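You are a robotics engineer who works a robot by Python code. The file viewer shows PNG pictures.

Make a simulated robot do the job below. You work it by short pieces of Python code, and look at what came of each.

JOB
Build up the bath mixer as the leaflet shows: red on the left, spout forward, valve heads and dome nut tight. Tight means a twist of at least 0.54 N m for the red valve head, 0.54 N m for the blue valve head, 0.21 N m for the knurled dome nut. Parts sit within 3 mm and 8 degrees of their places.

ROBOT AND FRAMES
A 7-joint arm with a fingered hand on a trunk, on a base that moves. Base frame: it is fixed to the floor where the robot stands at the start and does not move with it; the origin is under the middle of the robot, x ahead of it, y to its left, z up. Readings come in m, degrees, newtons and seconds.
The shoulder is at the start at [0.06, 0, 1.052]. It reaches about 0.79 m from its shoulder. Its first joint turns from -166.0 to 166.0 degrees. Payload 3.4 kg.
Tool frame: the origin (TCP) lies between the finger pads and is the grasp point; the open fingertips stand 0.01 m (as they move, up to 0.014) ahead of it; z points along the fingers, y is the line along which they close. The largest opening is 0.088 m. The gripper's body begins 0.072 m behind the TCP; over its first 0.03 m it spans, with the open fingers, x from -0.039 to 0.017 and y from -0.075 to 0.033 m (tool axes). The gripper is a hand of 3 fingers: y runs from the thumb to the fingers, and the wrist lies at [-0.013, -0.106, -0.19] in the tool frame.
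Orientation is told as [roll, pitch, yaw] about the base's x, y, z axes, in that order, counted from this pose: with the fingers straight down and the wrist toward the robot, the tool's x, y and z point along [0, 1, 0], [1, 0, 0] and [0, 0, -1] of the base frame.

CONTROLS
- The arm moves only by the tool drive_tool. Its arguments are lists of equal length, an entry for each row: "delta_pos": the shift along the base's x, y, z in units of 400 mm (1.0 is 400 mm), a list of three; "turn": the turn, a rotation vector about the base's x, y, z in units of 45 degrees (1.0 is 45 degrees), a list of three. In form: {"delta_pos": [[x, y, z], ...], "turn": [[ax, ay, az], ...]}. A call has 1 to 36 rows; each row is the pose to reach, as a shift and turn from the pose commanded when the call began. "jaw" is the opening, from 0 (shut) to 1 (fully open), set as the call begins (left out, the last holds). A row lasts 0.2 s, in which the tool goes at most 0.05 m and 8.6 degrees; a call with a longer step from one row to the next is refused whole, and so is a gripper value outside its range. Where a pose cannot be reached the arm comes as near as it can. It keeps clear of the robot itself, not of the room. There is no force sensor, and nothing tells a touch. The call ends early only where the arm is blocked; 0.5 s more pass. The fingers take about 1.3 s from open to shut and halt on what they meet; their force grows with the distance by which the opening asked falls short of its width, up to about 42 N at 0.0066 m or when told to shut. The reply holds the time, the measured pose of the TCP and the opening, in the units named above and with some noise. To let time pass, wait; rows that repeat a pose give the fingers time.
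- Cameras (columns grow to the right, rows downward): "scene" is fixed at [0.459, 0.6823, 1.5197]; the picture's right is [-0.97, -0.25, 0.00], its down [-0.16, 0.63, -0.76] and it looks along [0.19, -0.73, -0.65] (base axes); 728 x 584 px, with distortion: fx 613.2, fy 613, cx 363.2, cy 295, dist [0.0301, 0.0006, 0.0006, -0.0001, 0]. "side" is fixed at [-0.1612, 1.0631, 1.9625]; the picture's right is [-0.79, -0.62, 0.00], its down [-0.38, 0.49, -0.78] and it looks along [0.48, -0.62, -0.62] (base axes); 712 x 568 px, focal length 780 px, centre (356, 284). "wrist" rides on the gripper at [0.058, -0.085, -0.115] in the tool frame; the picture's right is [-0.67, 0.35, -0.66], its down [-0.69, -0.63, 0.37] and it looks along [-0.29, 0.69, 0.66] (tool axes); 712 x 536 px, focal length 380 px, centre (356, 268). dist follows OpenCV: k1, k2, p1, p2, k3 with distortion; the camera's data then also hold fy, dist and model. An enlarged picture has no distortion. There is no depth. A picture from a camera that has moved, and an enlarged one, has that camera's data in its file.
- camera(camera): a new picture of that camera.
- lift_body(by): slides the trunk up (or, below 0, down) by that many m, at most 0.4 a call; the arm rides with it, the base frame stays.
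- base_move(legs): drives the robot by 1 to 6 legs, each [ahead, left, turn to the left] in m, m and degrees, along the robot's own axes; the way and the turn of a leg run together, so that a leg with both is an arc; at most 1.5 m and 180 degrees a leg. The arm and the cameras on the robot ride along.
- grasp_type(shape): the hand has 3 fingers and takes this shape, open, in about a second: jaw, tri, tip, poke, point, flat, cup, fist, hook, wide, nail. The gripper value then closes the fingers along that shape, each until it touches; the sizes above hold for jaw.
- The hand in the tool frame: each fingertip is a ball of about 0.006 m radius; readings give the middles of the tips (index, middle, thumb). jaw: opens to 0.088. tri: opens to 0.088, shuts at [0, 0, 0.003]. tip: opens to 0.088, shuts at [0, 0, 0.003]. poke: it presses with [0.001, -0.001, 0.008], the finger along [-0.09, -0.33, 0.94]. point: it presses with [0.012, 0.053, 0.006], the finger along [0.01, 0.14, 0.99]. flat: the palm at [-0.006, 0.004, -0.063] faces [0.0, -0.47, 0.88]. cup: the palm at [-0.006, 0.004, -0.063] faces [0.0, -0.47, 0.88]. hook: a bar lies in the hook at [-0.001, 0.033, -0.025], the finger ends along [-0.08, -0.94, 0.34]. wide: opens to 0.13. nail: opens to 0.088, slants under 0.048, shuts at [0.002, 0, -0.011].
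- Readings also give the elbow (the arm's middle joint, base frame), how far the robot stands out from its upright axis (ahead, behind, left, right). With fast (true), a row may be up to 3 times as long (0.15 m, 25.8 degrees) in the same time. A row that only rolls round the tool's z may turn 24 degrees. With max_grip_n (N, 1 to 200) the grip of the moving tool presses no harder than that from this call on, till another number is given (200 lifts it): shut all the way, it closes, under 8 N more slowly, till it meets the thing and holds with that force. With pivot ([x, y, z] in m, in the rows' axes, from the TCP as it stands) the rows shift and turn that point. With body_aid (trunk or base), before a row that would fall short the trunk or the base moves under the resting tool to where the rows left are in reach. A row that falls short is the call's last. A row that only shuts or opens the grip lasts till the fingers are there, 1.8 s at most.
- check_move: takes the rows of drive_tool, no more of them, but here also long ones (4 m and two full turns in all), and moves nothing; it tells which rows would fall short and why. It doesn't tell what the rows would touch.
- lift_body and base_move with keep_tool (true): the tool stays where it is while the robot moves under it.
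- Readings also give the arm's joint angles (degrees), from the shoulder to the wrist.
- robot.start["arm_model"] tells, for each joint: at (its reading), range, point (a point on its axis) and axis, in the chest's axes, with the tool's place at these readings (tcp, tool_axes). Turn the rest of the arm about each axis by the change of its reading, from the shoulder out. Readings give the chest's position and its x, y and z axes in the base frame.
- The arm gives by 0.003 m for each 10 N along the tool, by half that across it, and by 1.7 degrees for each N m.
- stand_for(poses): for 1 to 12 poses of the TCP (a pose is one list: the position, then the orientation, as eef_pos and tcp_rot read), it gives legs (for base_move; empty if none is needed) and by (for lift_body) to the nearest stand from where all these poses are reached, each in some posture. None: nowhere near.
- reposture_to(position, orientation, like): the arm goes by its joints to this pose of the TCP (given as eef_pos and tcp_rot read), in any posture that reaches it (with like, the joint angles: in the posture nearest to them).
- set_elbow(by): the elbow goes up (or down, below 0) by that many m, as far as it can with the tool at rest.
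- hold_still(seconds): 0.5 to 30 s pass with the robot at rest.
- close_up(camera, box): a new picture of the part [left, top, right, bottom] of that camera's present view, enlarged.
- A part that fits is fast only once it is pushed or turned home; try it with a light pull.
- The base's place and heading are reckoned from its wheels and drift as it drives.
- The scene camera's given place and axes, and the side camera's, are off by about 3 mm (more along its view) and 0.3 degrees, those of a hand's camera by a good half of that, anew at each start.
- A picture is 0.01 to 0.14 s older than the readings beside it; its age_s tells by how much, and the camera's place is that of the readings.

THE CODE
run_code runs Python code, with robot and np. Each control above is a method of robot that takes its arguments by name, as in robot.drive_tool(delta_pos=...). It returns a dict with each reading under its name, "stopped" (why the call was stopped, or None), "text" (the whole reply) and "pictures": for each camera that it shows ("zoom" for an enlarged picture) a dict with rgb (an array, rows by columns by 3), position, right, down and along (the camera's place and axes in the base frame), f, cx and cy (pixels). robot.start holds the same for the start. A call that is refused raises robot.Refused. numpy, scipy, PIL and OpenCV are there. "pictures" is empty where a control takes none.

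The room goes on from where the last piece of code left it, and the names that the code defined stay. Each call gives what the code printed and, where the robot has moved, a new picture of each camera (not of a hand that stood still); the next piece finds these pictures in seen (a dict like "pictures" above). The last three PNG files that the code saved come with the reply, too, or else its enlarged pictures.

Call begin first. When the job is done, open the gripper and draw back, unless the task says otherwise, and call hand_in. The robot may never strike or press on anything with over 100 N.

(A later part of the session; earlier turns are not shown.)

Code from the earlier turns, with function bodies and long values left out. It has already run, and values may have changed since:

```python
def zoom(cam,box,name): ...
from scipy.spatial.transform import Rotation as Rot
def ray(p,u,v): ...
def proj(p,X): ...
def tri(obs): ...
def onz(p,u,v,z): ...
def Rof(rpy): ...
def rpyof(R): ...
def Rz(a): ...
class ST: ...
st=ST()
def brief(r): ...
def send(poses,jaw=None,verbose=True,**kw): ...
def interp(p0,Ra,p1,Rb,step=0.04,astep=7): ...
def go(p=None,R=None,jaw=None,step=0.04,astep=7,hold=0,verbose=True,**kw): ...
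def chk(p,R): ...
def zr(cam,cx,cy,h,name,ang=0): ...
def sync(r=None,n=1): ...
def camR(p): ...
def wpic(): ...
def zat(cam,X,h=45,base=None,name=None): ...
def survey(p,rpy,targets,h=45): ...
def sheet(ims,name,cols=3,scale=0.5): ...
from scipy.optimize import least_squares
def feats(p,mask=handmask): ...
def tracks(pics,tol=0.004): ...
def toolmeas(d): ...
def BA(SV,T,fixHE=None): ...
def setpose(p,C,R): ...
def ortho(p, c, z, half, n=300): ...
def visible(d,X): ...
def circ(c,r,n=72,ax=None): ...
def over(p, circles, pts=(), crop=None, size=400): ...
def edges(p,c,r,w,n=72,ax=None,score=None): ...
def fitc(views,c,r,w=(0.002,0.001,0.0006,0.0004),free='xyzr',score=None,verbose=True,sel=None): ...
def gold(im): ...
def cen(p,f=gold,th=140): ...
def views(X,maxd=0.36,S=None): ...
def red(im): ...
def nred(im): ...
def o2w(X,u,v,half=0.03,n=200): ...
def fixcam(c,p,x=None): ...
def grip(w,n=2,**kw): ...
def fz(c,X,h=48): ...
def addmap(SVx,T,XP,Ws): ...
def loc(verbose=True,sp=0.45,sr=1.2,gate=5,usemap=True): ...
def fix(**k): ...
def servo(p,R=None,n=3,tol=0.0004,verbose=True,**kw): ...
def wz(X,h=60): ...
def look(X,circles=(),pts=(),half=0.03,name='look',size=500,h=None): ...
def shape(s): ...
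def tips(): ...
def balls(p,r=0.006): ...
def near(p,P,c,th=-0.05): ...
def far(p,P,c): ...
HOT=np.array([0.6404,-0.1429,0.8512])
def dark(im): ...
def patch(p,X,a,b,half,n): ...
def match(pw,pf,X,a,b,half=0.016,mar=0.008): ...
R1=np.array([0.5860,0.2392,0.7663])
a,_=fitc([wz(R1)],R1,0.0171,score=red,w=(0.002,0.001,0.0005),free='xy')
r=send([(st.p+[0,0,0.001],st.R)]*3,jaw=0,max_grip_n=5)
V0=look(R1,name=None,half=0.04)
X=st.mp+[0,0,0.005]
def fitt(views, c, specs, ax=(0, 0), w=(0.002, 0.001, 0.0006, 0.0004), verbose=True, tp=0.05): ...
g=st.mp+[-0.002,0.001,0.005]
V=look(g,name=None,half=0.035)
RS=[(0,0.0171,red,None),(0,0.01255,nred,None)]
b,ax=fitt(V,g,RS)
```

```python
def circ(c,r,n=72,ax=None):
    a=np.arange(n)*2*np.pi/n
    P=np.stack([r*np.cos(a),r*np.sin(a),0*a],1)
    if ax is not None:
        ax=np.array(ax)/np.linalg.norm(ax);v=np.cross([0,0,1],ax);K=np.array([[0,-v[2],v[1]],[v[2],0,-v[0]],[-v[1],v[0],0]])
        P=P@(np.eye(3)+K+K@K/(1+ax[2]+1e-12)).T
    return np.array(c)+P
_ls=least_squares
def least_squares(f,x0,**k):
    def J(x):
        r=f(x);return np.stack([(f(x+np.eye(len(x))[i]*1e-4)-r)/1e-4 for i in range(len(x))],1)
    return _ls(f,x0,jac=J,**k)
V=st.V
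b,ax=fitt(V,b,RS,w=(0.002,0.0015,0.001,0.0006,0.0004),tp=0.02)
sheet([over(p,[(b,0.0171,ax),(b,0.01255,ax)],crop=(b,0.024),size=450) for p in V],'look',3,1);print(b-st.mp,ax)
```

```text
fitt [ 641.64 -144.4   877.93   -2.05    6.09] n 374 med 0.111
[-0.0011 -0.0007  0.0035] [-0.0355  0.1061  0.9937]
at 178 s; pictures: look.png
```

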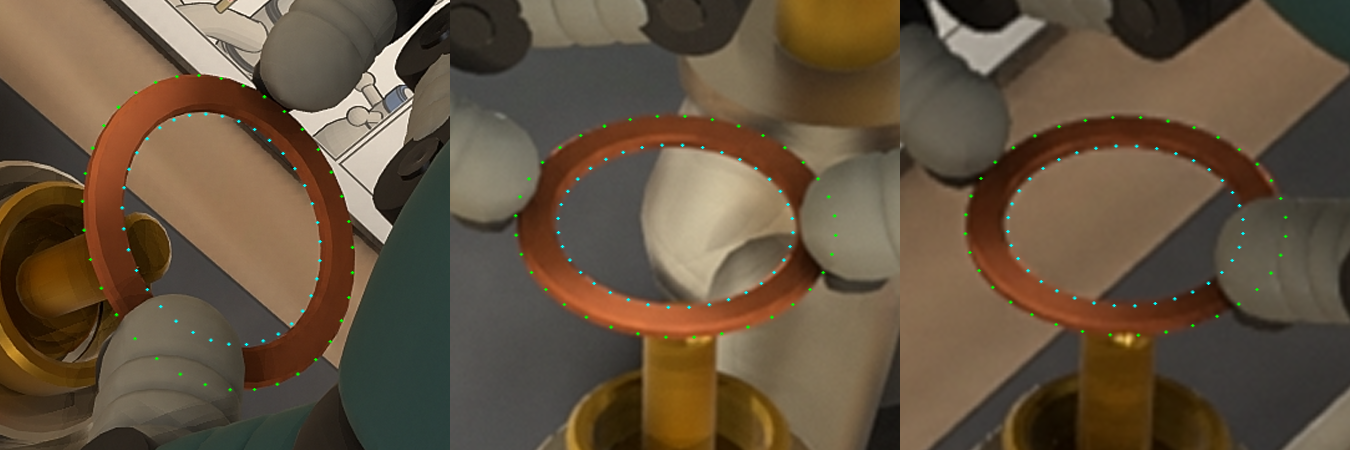

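```python
def hold_part(b,ax=None):
    st.hb=st.mR.T@(np.array(b)-st.mp);st.ha=st.mR.T@(np.array([0,0,1.]) if ax is None else ax)
def part(): return st.mp+st.mR@st.hb, st.mR@st.ha
def level(R=None):
    R=st.R if R is None else R
    a=R@st.ha;v=np.cross(a,[0,0,1]);s=np.linalg.norm(v)
    return R if s<1e-9 else Rot.from_rotvec(v/s*np.arctan2(s,a[2])).as_matrix()@R
def put(X,R=None,**kw):
    R=st.R if R is None else (Rof(R) if np.ndim(R)==1 else R)
    servo(np.array(X)-R@st.hb,R,**kw)
hold_part(b,ax);RL=level()
put(HOT+[0,0,0.022],RL,n=1,step=0.01,astep=3)
put(HOT+[0,0,0.003],RL,step=0.005)
g,ga=part();V=look(g,name=None,half=0.025)
b,ax=fitt(V,g,RS,w=(0.001,0.0006,0.0004),tp=0.02)
look(g,[(b,0.0171,ax),(b,0.01255,ax),(HOT,0.0108)],half=0.027,size=500)
```

```text
servo 0 [ 641.3 -142.3  870.4] [5.91 2.1  0.46] open 0.0271 q [162.5, -44.4, 126.5, 104.9, 89.3, 47.4, -84.0]
servo 2 [ 641.8 -141.9  852.1] [6.21 2.16 0.44] open 0.0271 q [157.6, -54.1, 118.9, 104.8, 99.2, 54.4, -85.9]
fitt [ 641.11 -143.22  855.66    0.91    1.17] n 341 med 0.094
at 181 s; pictures: scene, wrist, side, look.png
```

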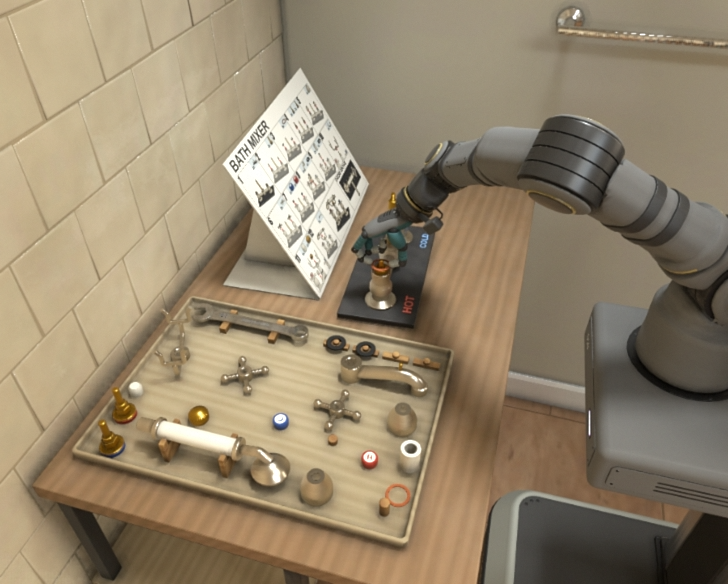

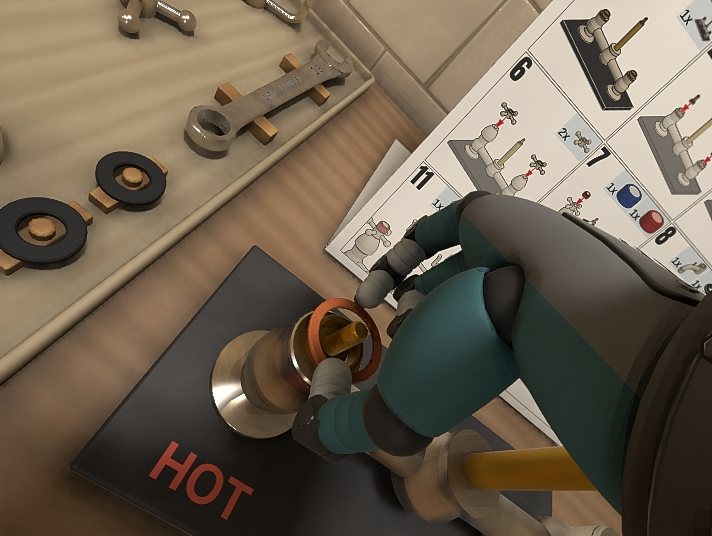

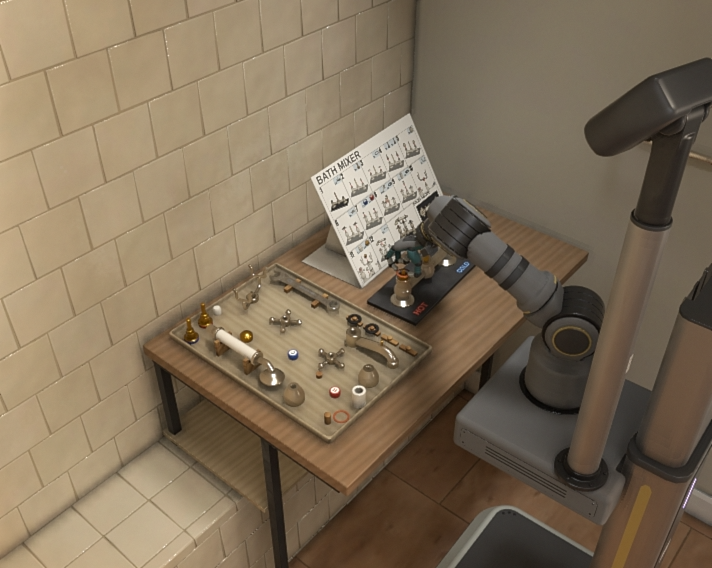

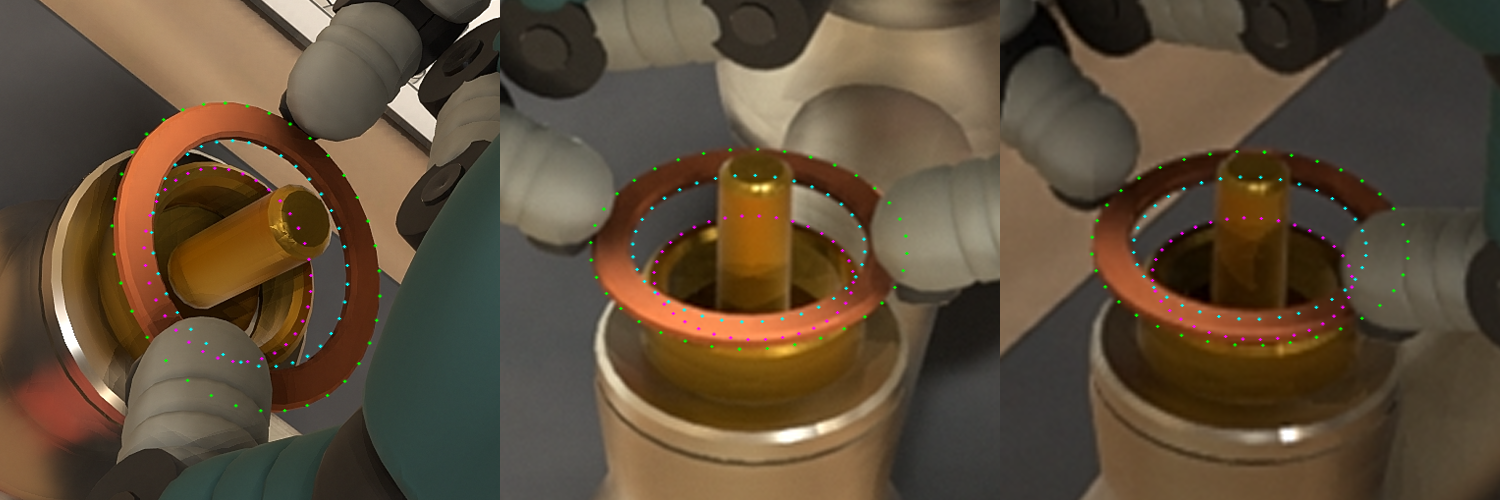

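```python
hold_part(b,ax)
put(HOT+[0,0,0.0015],RL,step=0.002,n=2,tol=0.0004)
go(st.p-[0,0,0.0055],step=0.0015,hold=1);loc()
g,ga=part();V=look(g,name=None,half=0.025)
b,ax=fitt(V,g,RS,w=(0.001,0.0006,0.0004),tp=0.02);print(g,ga)
look(g,[(b,0.0171,ax)],half=0.027,size=500)
```

```text
servo 1 [ 641.2 -141.3  849.7] [6.56 2.3  0.39] open 0.0271 q [156.2, -57.0, 116.4, 104.7, 101.5, 57.1, -85.3]
t=183.6 pos=[ 0.6411 -0.1413  0.8442] rot=[6.5 2.3 0.3] open=0.0271 stop=None q=[156.5, -57.5, 117.0, 104.8, 102.3, 56.9, -86.0]
loc n 74 corr [-0.1 -0.1  0.3] p [ 640.8 -141.2  844.7] rpy [6.55 2.36 0.36] err [-0.4  0.2  0.5]
fitt [ 640.45 -142.61  847.83    1.05    1.51] n 271 med 0.119
[ 0.6402 -0.1425  0.8482] [0.0194 0.0144 0.9997]
at 184 s; pictures: scene, wrist, side, look.png
```

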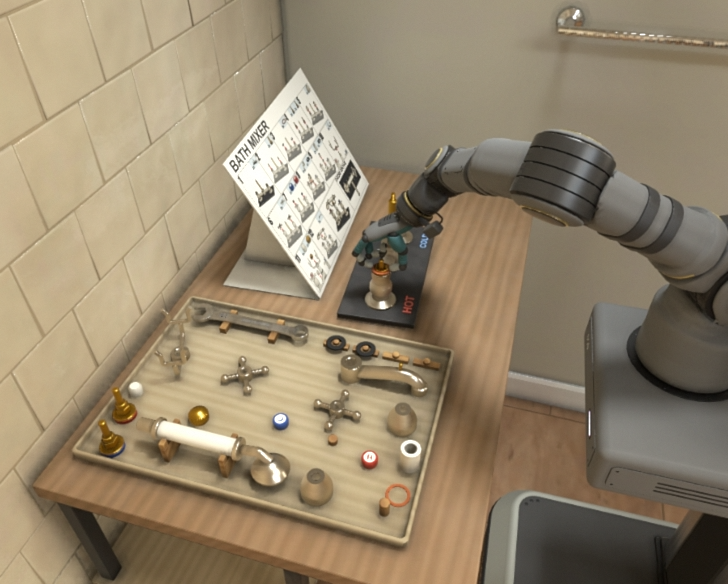

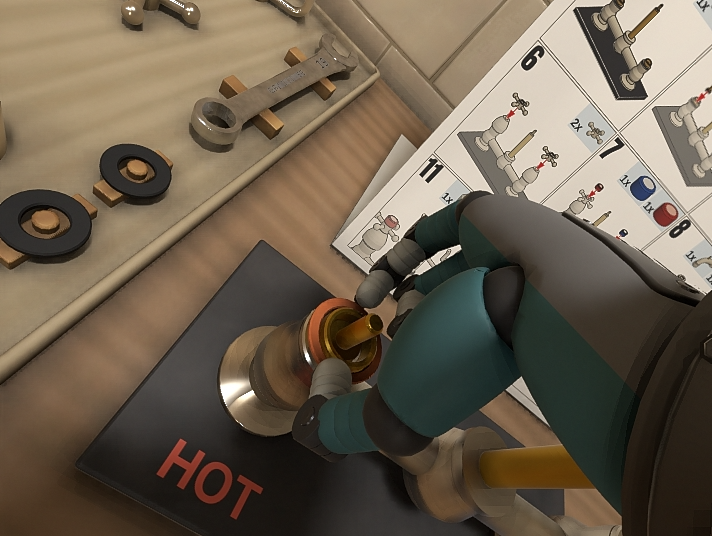

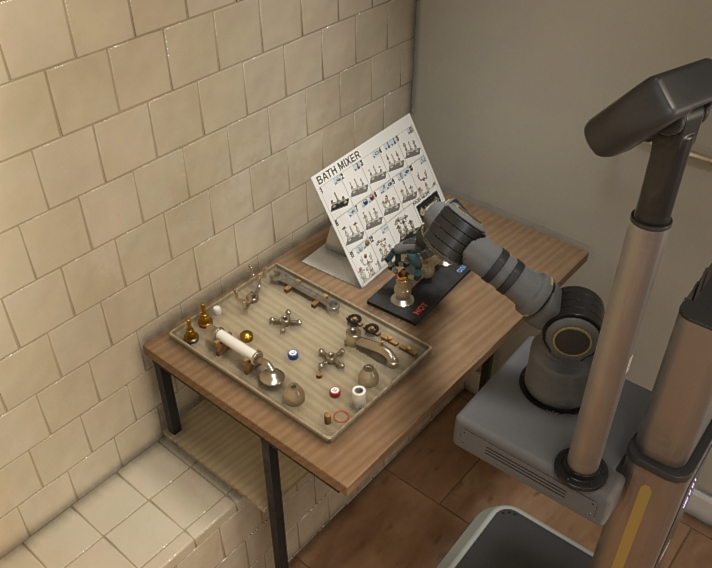

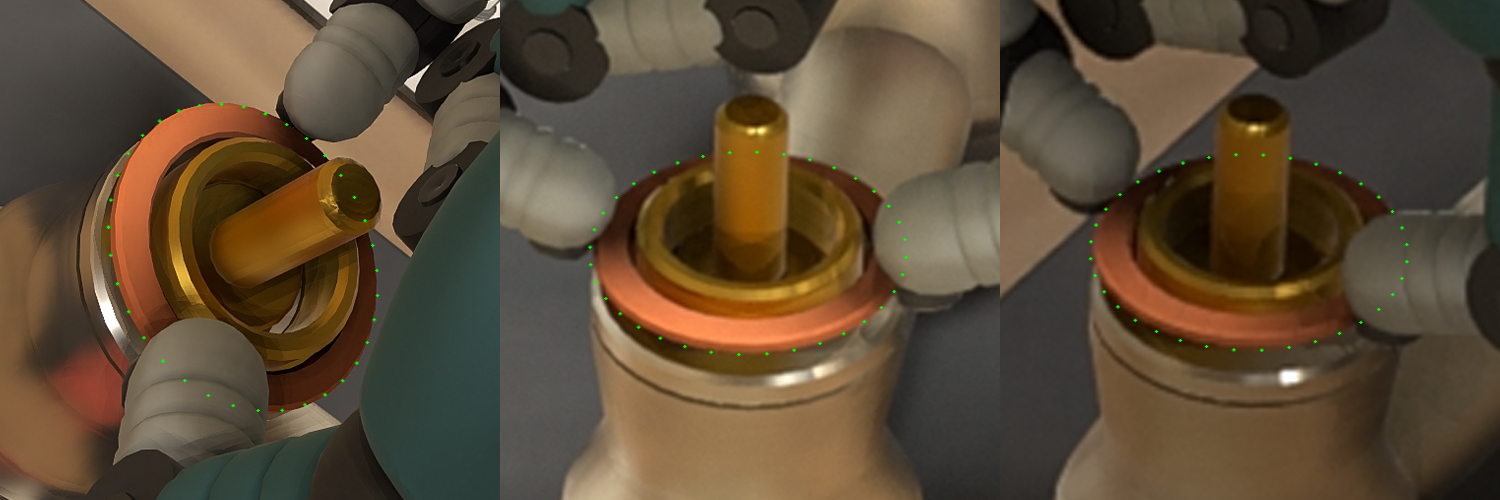

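```python
go(st.p-[0,0,0.0015],hold=1,verbose=False);grip(0.046,n=3)
go(st.p+[0,0,0.06],step=0.01,hold=1);fix()
g=np.array([HOT[0],HOT[1],0.845]);V=look(g,name=None,half=0.025)
b,ax=fitt(V,g,RS[:1],w=(0.001,0.0006,0.0004),tp=0.02)
t,_=fitc(V,[0.6399,-0.1418,0.8675],0.0028,w=(0.0015,0.0008,0.0004),free='xyz')
look(g+[0,0,0.005],[(b,0.0171,ax),(t,0.0028)],half=0.027,size=450)
```

```text
t=187.3 pos=[ 0.6419 -0.1405  0.903 ] rot=[6.5 2.3 0.3] open=0.0478 stop=None q=[152.4, -51.9, 109.8, 104.4, 93.6, 59.7, -78.6]
loc n 115 corr [-0.7 -0.3  0.3] p [ 640.9 -140.   902.6] rpy [6.51 2.32 0.35] err [-0.3  1.3 -0.1]
fitt [ 640.1  -142.18  844.69   -0.94    1.49] n 187 med 0.049
fit [ 640.24 -142.03  867.64    2.8 ] n 216 med 0.084
at 187 s; pictures: scene, wrist, side, look.png
```

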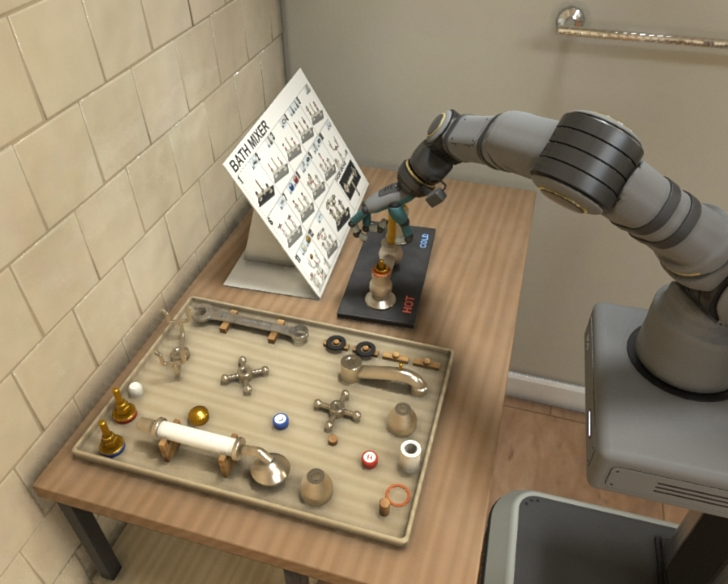

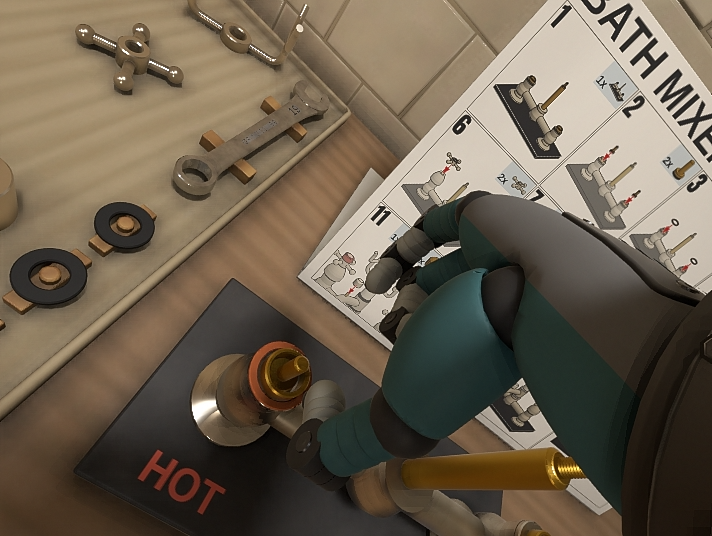

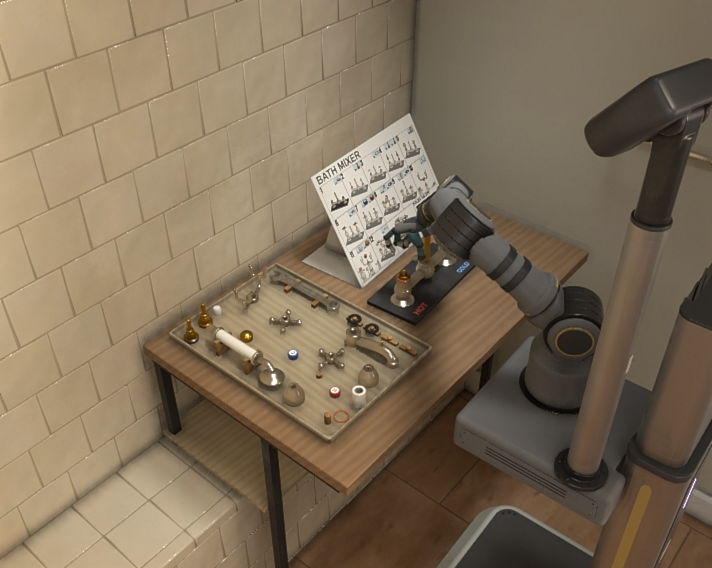

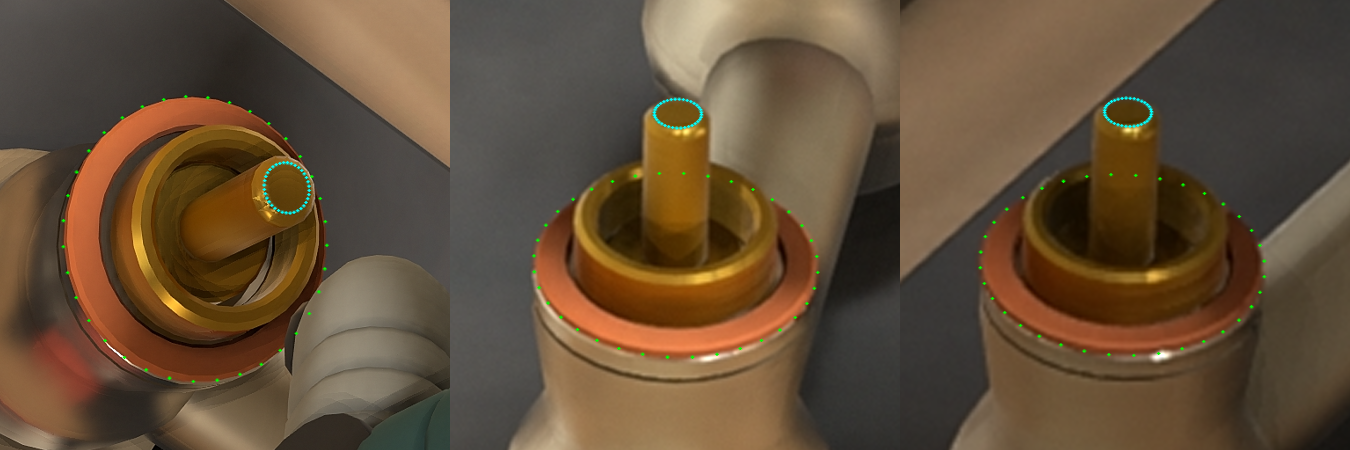

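```python
go([0.6,-0.08,1.0],[0,0,0],verbose=False);go([0.55,0.15,1.03],[0,0,0])
r=robot.reposture_to(position=[0.54,0.2,1.0],orientation=[0,0,0],like=[-10,0,20,125,-20,25,30]);print(brief(r),r['elbow']);sync(r);fix()
r=shape('poke');print(r['fingertips'],r['opening'])
R2=np.array([0.5278,0.2298,0.7663])
servo([R2[0]+0.003,R2[1]-0.001,0.80],[0,0,0],step=0.03,n=2)
V=look(R2,name=None,half=0.05);a,_=fitc(V,R2,0.0171,score=red,free='xy')
sheet([over(p,balls(p)+[(a,0.017)],crop=(R2+[0,0,0.02],0.06),size=500) for p in V],'look',3,1)
```

```text
t=190.7 pos=[0.5491 0.1495 1.0299] rot=[-0.2 -0.4 -0.2] open=0.0478 stop=None q=[75.0, -66.4, 66.3, 121.8, 73.3, 61.7, -26.8]
t=194.3 pos=[0.5402 0.2002 1.0003] rot=[-0.1 -0.2  0.3] open=0.0478 stop=None q=[10.5, -1.4, 46.3, 120.6, -36.3, 34.5, 61.3] [0.2024, 0.0212, 1.3128]
loc n 24 corr [-0.3 -0.  -0.3] p [539.7 200.3 999.5] rpy [ 0.   -0.06  0.17] err [-0.5  0.1 -0.8]
[[0.0004, 0.0058, 0.0039], [-0.0085, -0.0025, -0.035], [0.0103, 0.0025, -0.0312]] 0.0001
servo 1 [531.3 229.9 800.4] [0.19 0.2  0.31] open 0.0001 q [-10.1, 36.3, 32.8, 123.6, -105.7, 38.3, 129.3]
fit [527.48 229.99 766.3   17.1 ] n 203 med 0.099
at 199 s; pictures: scene, wrist, side, look.png
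```

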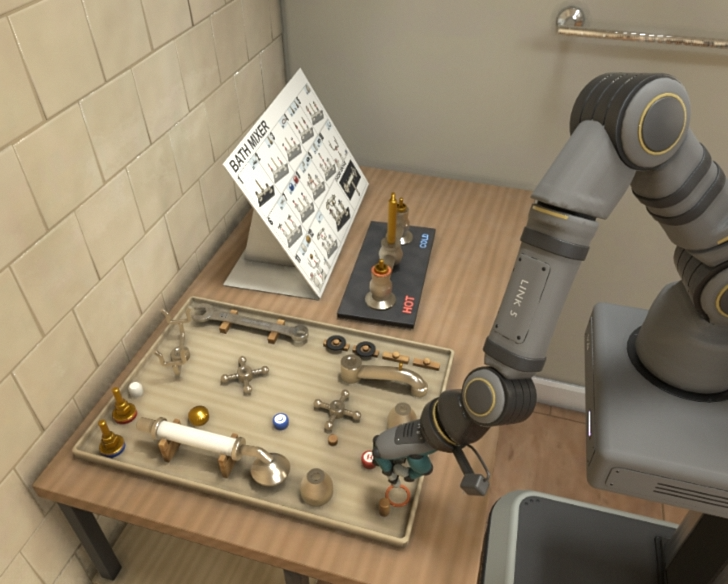

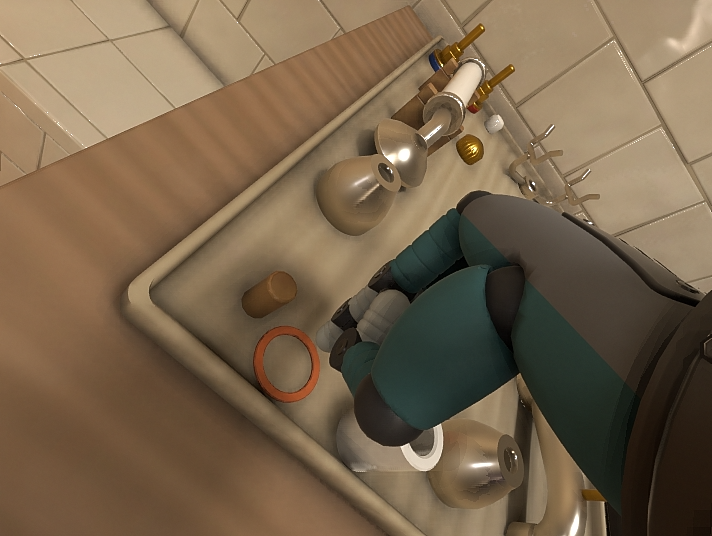

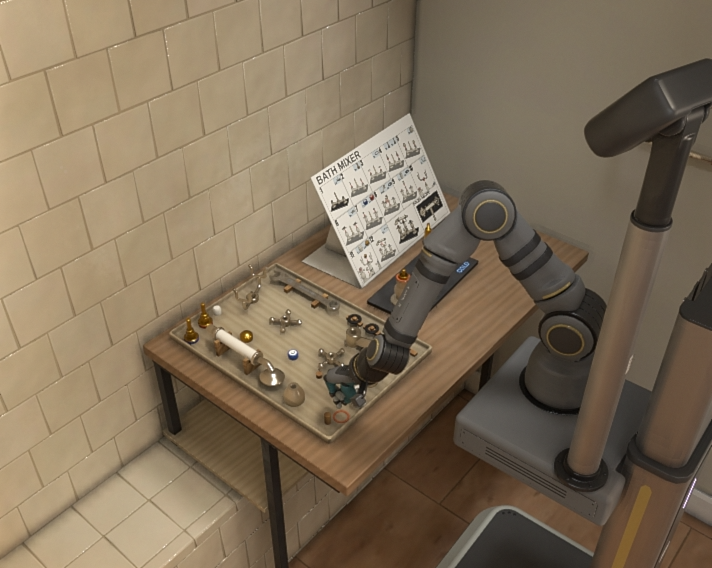

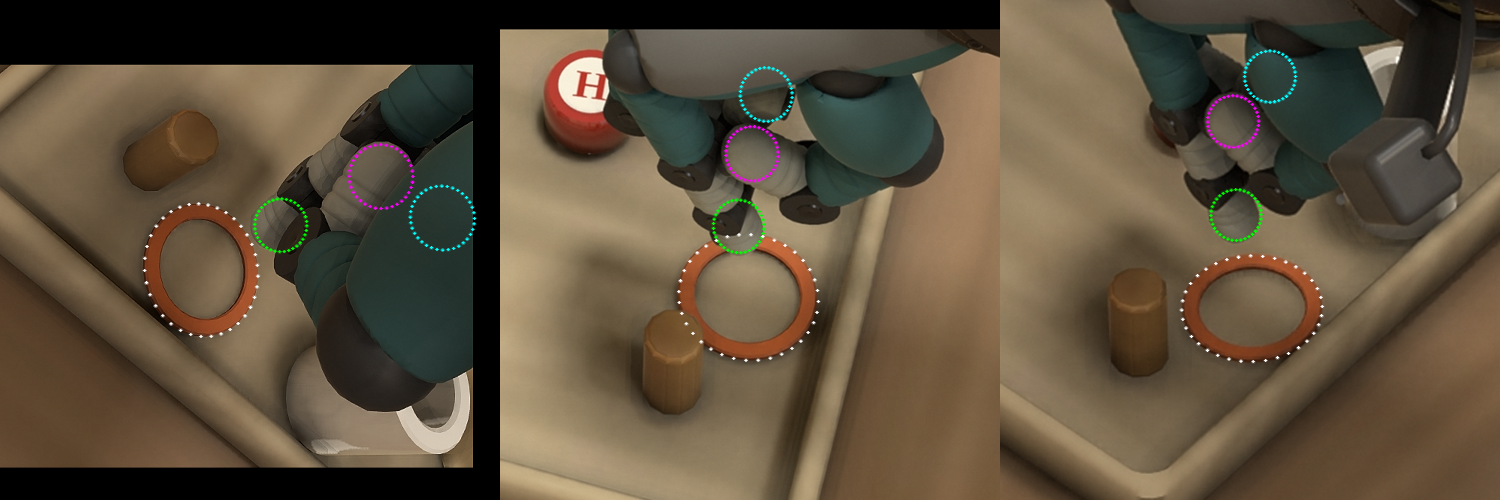

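```python
tipo=np.array([0.0058,0.0004,-0.0039])
servo(np.array([0.5295,0.2295,0.7645+0.0056+0.003])-tipo,[0,0,0],step=0.008,n=2)
r=go(st.p-[0,0,0.0027],hold=1);loc()
go(st.p+[0.045,0,0],step=0.006,verbose=False);loc()
go(st.p+[0.018,0.010,0],step=0.006,hold=1,verbose=False);loc()
go(st.p+[-0.004,-0.002,0.05],step=0.01,hold=1,verbose=False);fix()
g=np.array([0.584,0.236,0.7663]);V=look(g,name=None,half=0.05);a,_=fitc(V,g,0.0171,score=red,free='xy',w=(0.004,0.002,0.001,0.0005))
look(g,[(a,0.0171)],half=0.06,size=400)
```

```text
servo 1 [522.4 228.7 777.1] [0.15 0.22 0.21] open 0.0001 q [-11.4, 40.6, 31.6, 123.9, -111.8, 40.5, 135.2]
t=201.8 pos=[0.523  0.2294 0.7754] rot=[0.2 0.3 0.2] open=0.0001 stop=None q=[-11.5, 41.1, 31.5, 123.7, -112.0, 40.7, 135.5]
loc n 2 corr [0. 0. 0.] p [522.5 229.3 775.1] rpy [0.22 0.25 0.18] err [0.  0.6 0.7]
loc n 2 corr [0. 0. 0.] p [568.7 228.3 776. ] rpy [0.12 0.27 0.19] err [ 1.2 -0.4  1.6]
loc n 1 corr [0. 0. 0.] p [586.3 239.4 775.8] rpy [0.12 0.25 0.2 ] err [0.8 0.7 1.4]
loc n 3 corr [0. 0. 0.] p [583.5 236.2 826.1] rpy [0.16 0.23 0.28] err [ 2.1 -0.4  1.7]
fit [585.18 241.47 766.3   17.1 ] n 1 med 0.0
at 207 s; pictures: scene, wrist, side, look.png
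```

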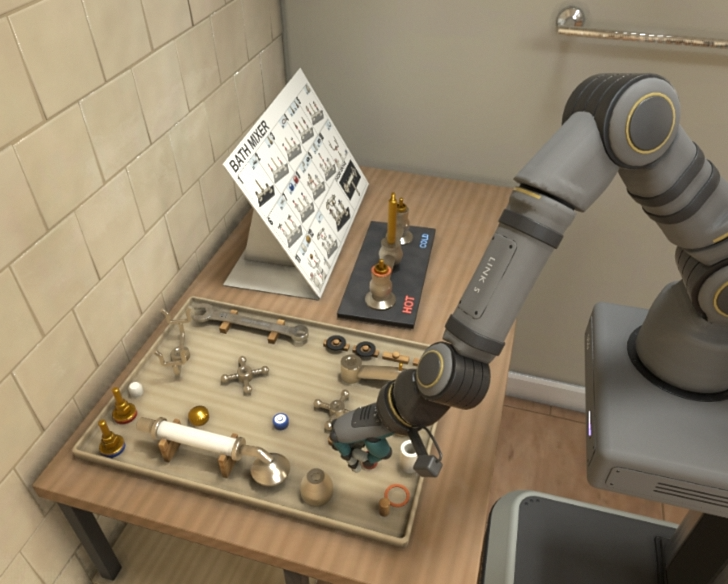

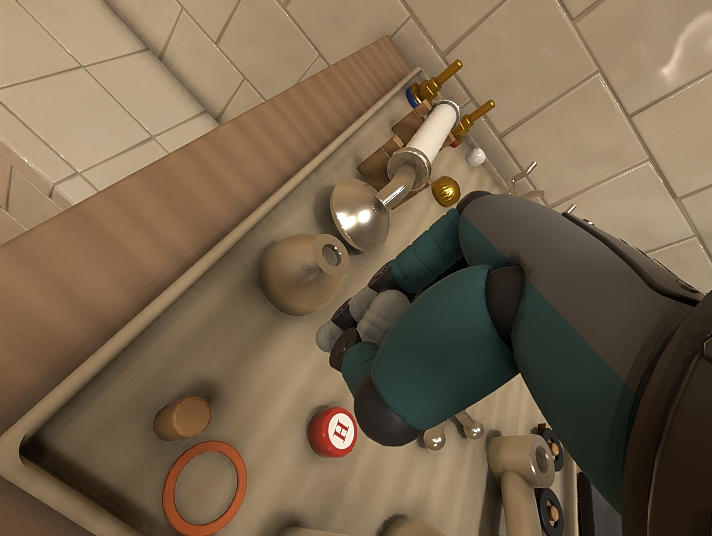

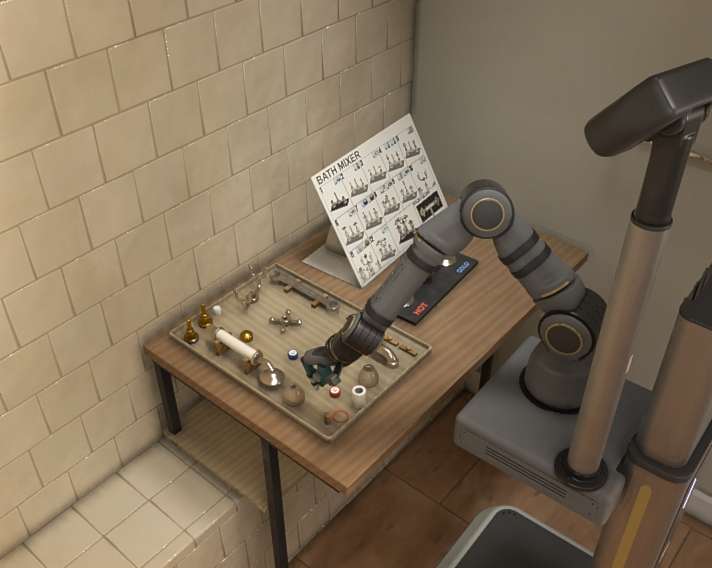

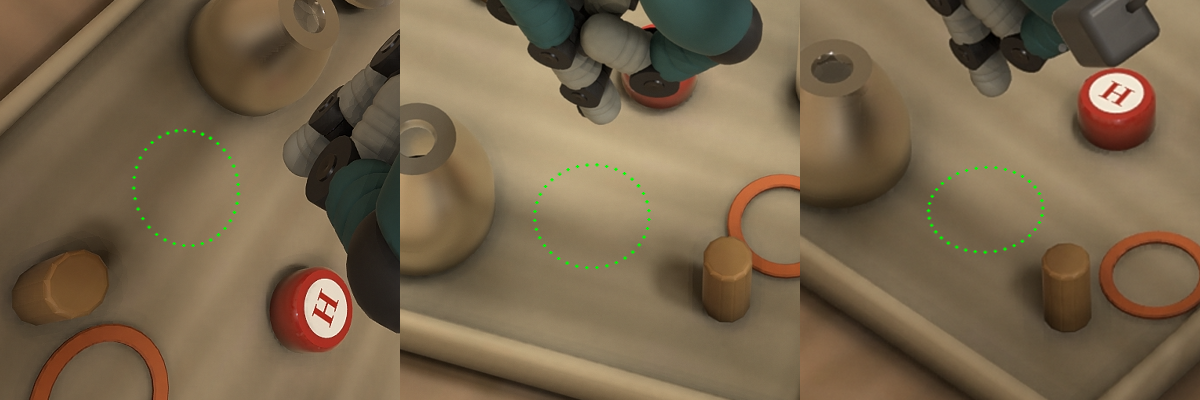

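```python
g=np.array([0.529,0.230,0.7663]);V=look(g,name=None,half=0.05);a,_=fitc(V,g,0.0171,score=red,free='xy',w=(0.003,0.002,0.001,0.0005))
go(np.array([a[0]+0.002,a[1],0.80])-tipo,[0,0,0],verbose=False)
servo(np.array([a[0]+0.002,a[1],0.7645+0.0056+0.003])-tipo,[0,0,0],step=0.008,n=2)
r=go(st.p-[0,0,0.005],step=0.002,hold=1);loc()
go(st.p+[0.018,0,-0.0003],step=0.003,hold=1,verbose=False);loc()
look(a+[0.01,0,0],[(a,0.0171)],half=0.04,size=450)
```

```text
fit [528.81 230.17 766.3   17.1 ] n 201 med 0.144
servo 1 [525.1 230.8 777.5] [ 0.06  0.05 -0.35] open 0.0001 q [-11.6, 41.2, 31.9, 123.0, -110.9, 41.1, 134.8]
t=210.0 pos=[0.5272 0.2302 0.7746] rot=[ 0.1  0.  -0.3] open=0.0001 stop=None q=[-11.7, 41.9, 31.6, 122.8, -111.9, 41.3, 135.5]
loc n 3 corr [0. 0. 0.] p [526.  229.9 774. ] rpy [ 0.06  0.03 -0.3 ] err [ 0.9 -0.8  1.5]
loc n 1 corr [0. 0. 0.] p [541.3 230.1 774.8] rpy [ 0.07  0.1  -0.28] err [-1.9 -0.7  2.6]
at 212 s; pictures: scene, wrist, side, look.png
```

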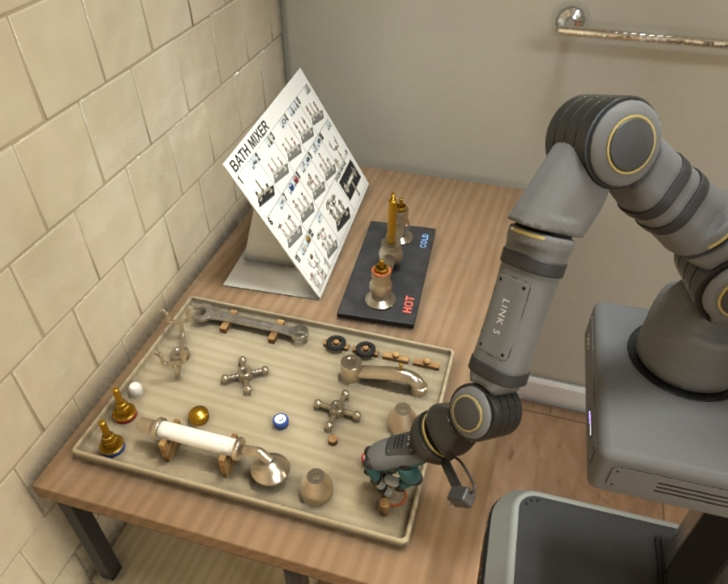

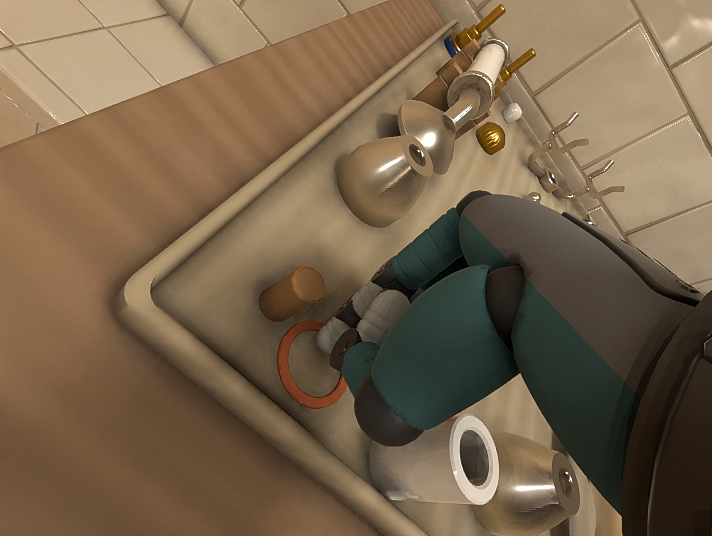

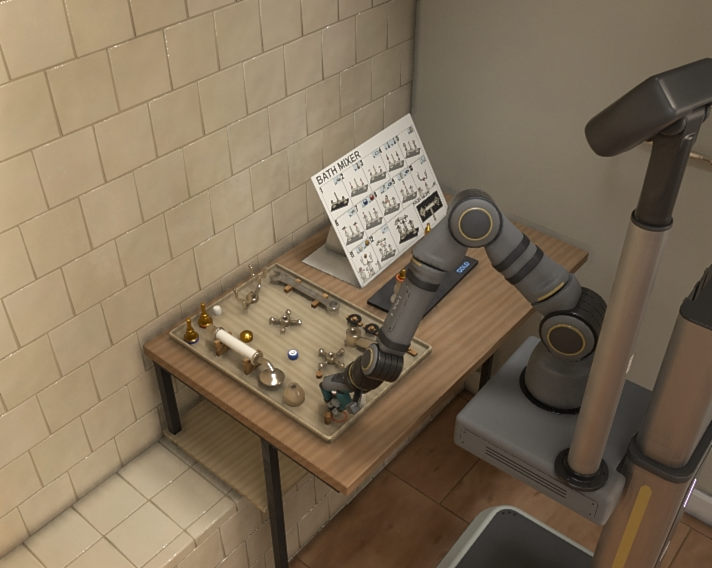

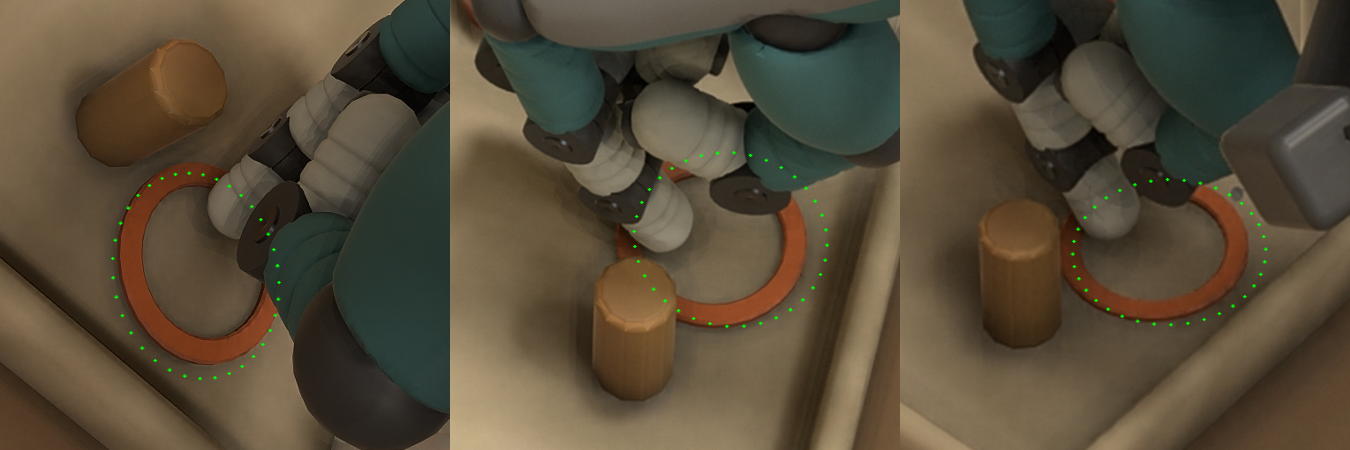

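```python
print(st.last['fingertips'])
go(st.p+[0.02,-0.001,0.0],step=0.003,hold=1,verbose=False);loc();print(st.last['fingertips'])
look(a+[0.025,0,0],[(a,0.0171)],half=0.04,size=450)
```

```text
[[0.0022, -0.0007, 0.0007], [-0.0083, -0.0036, -0.0385], [0.0052, -0.0032, -0.0342]]
loc n 2 corr [0. 0. 0.] p [562.4 230.1 773.3] rpy [ 0.12  0.08 -0.3 ] err [-0.8  0.4  1.1]
[[0.0019, -0.0037, 0.001], [-0.0083, -0.0036, -0.0385], [0.0052, -0.0032, -0.0342]]
at 214 s; pictures: scene, wrist, side, look.png
```

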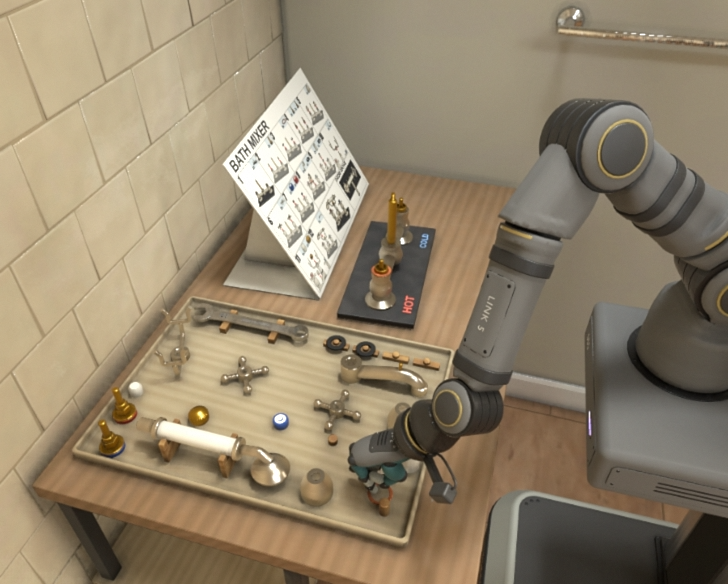

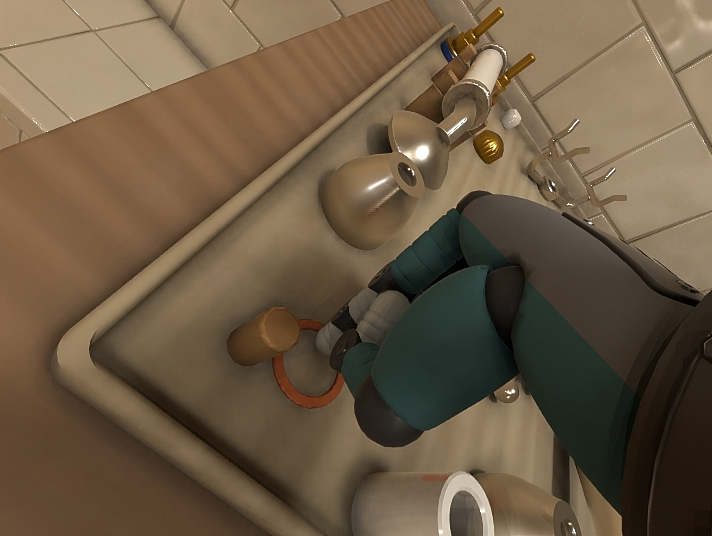

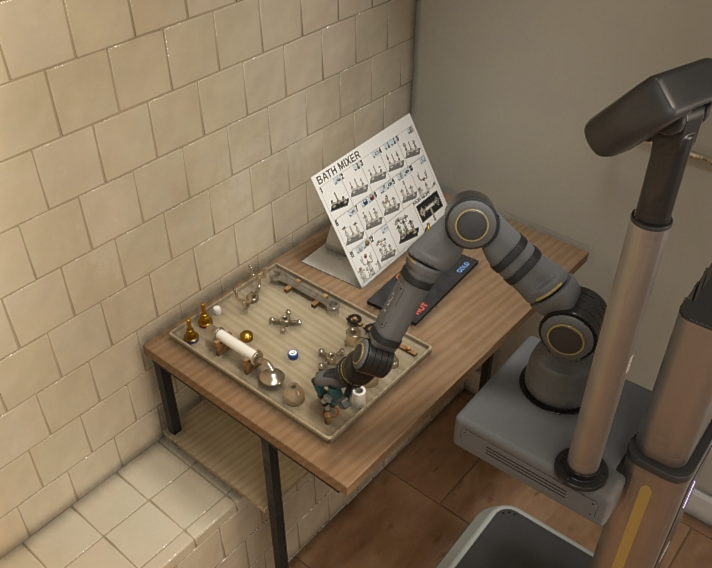

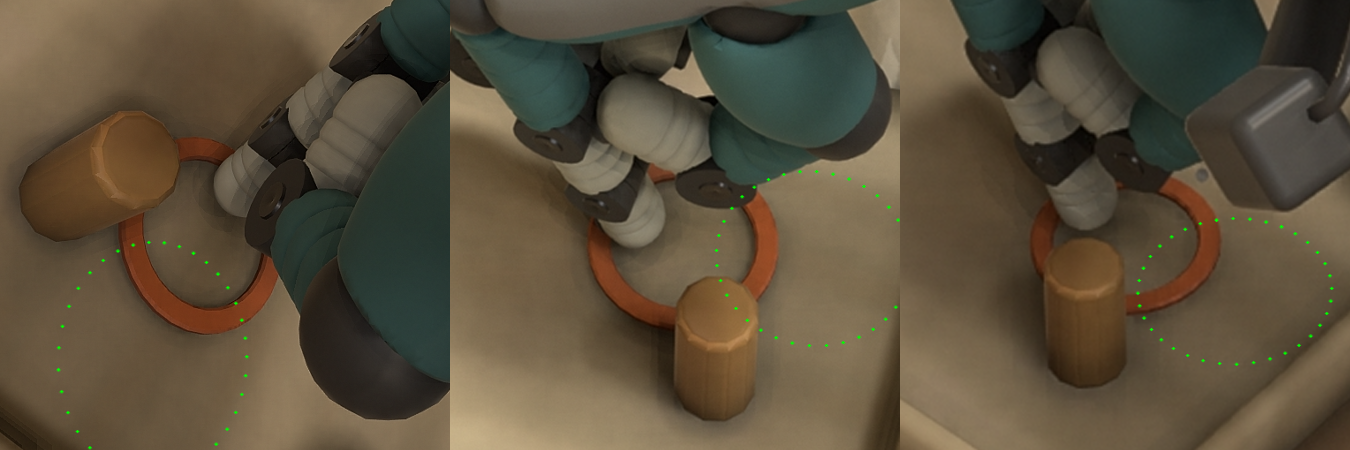

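```python
go(st.p+[0.013,0,0.0],step=0.003,verbose=False);go(st.p+[0.018,0.010,0.0],step=0.003,hold=1,verbose=False);loc()
go(st.p+[-0.004,-0.002,0.0],step=0.003,verbose=False);go(st.p+[0,0,0.06],step=0.008,hold=1,verbose=False);fix()
g=np.array([0.584,0.236,0.7663]);V=look(g,name=None,half=0.05);a,_=fitc(V,g,0.0171,score=red,free='xy',w=(0.004,0.002,0.001,0.0005))
i1=[over(p,[(a,0.0171)],crop=(g,0.06),size=400) for p in V]
go([0.585,0.238,0.87],[0,0,0],verbose=False)
print(chk([0.585,0.238,0.87],[0,0,-45]))
r=robot.reposture_to(position=[0.585,0.238,0.9],orientation=[0,0,-45],like=[-35,35,0,95,-30,45,80]);print(brief(r),r['elbow']);sync(r);fix()
shape('nail');r=grip(0.044,n=3)
sheet(i1,'look',3,1)
```

```text
loc n 2 corr [0. 0. 0.] p [593.6 240.  775.8] rpy [ 0.16  0.02 -0.27] err [-0.5  0.3  3.5]
loc n 6 corr [0. 0. 0.] p [590.1 238.5 831.8] rpy [ 0.15  0.01 -0.26] err [-0.   0.8 -0.4]
fit [587.15 239.76 766.3   17.1 ] n 216 med 0.14
every row is in reach
fingertips at the last pose, as now bent (base frame): [[0.586, 0.238, 0.869], [0.577, 0.233, 0.91], [0.586, 0.243, 0.905]]
t=224.0 pos=[0.5851 0.2376 0.9   ] rot=[  0.    0.  -44.9] open=0.0001 stop=None q=[-56.6, 34.9, -17.1, 93.0, -33.4, 56.3, 106.9] [0.2817, 0.1408, 1.2451]
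loc n 4 corr [0. 0. 0.] p [585.5 238.  899.4] rpy [ -0.05   0.06 -44.84] err [ 0.4  0.4 -0.6]
at 227 s; pictures: scene, wrist, side, look.png
```

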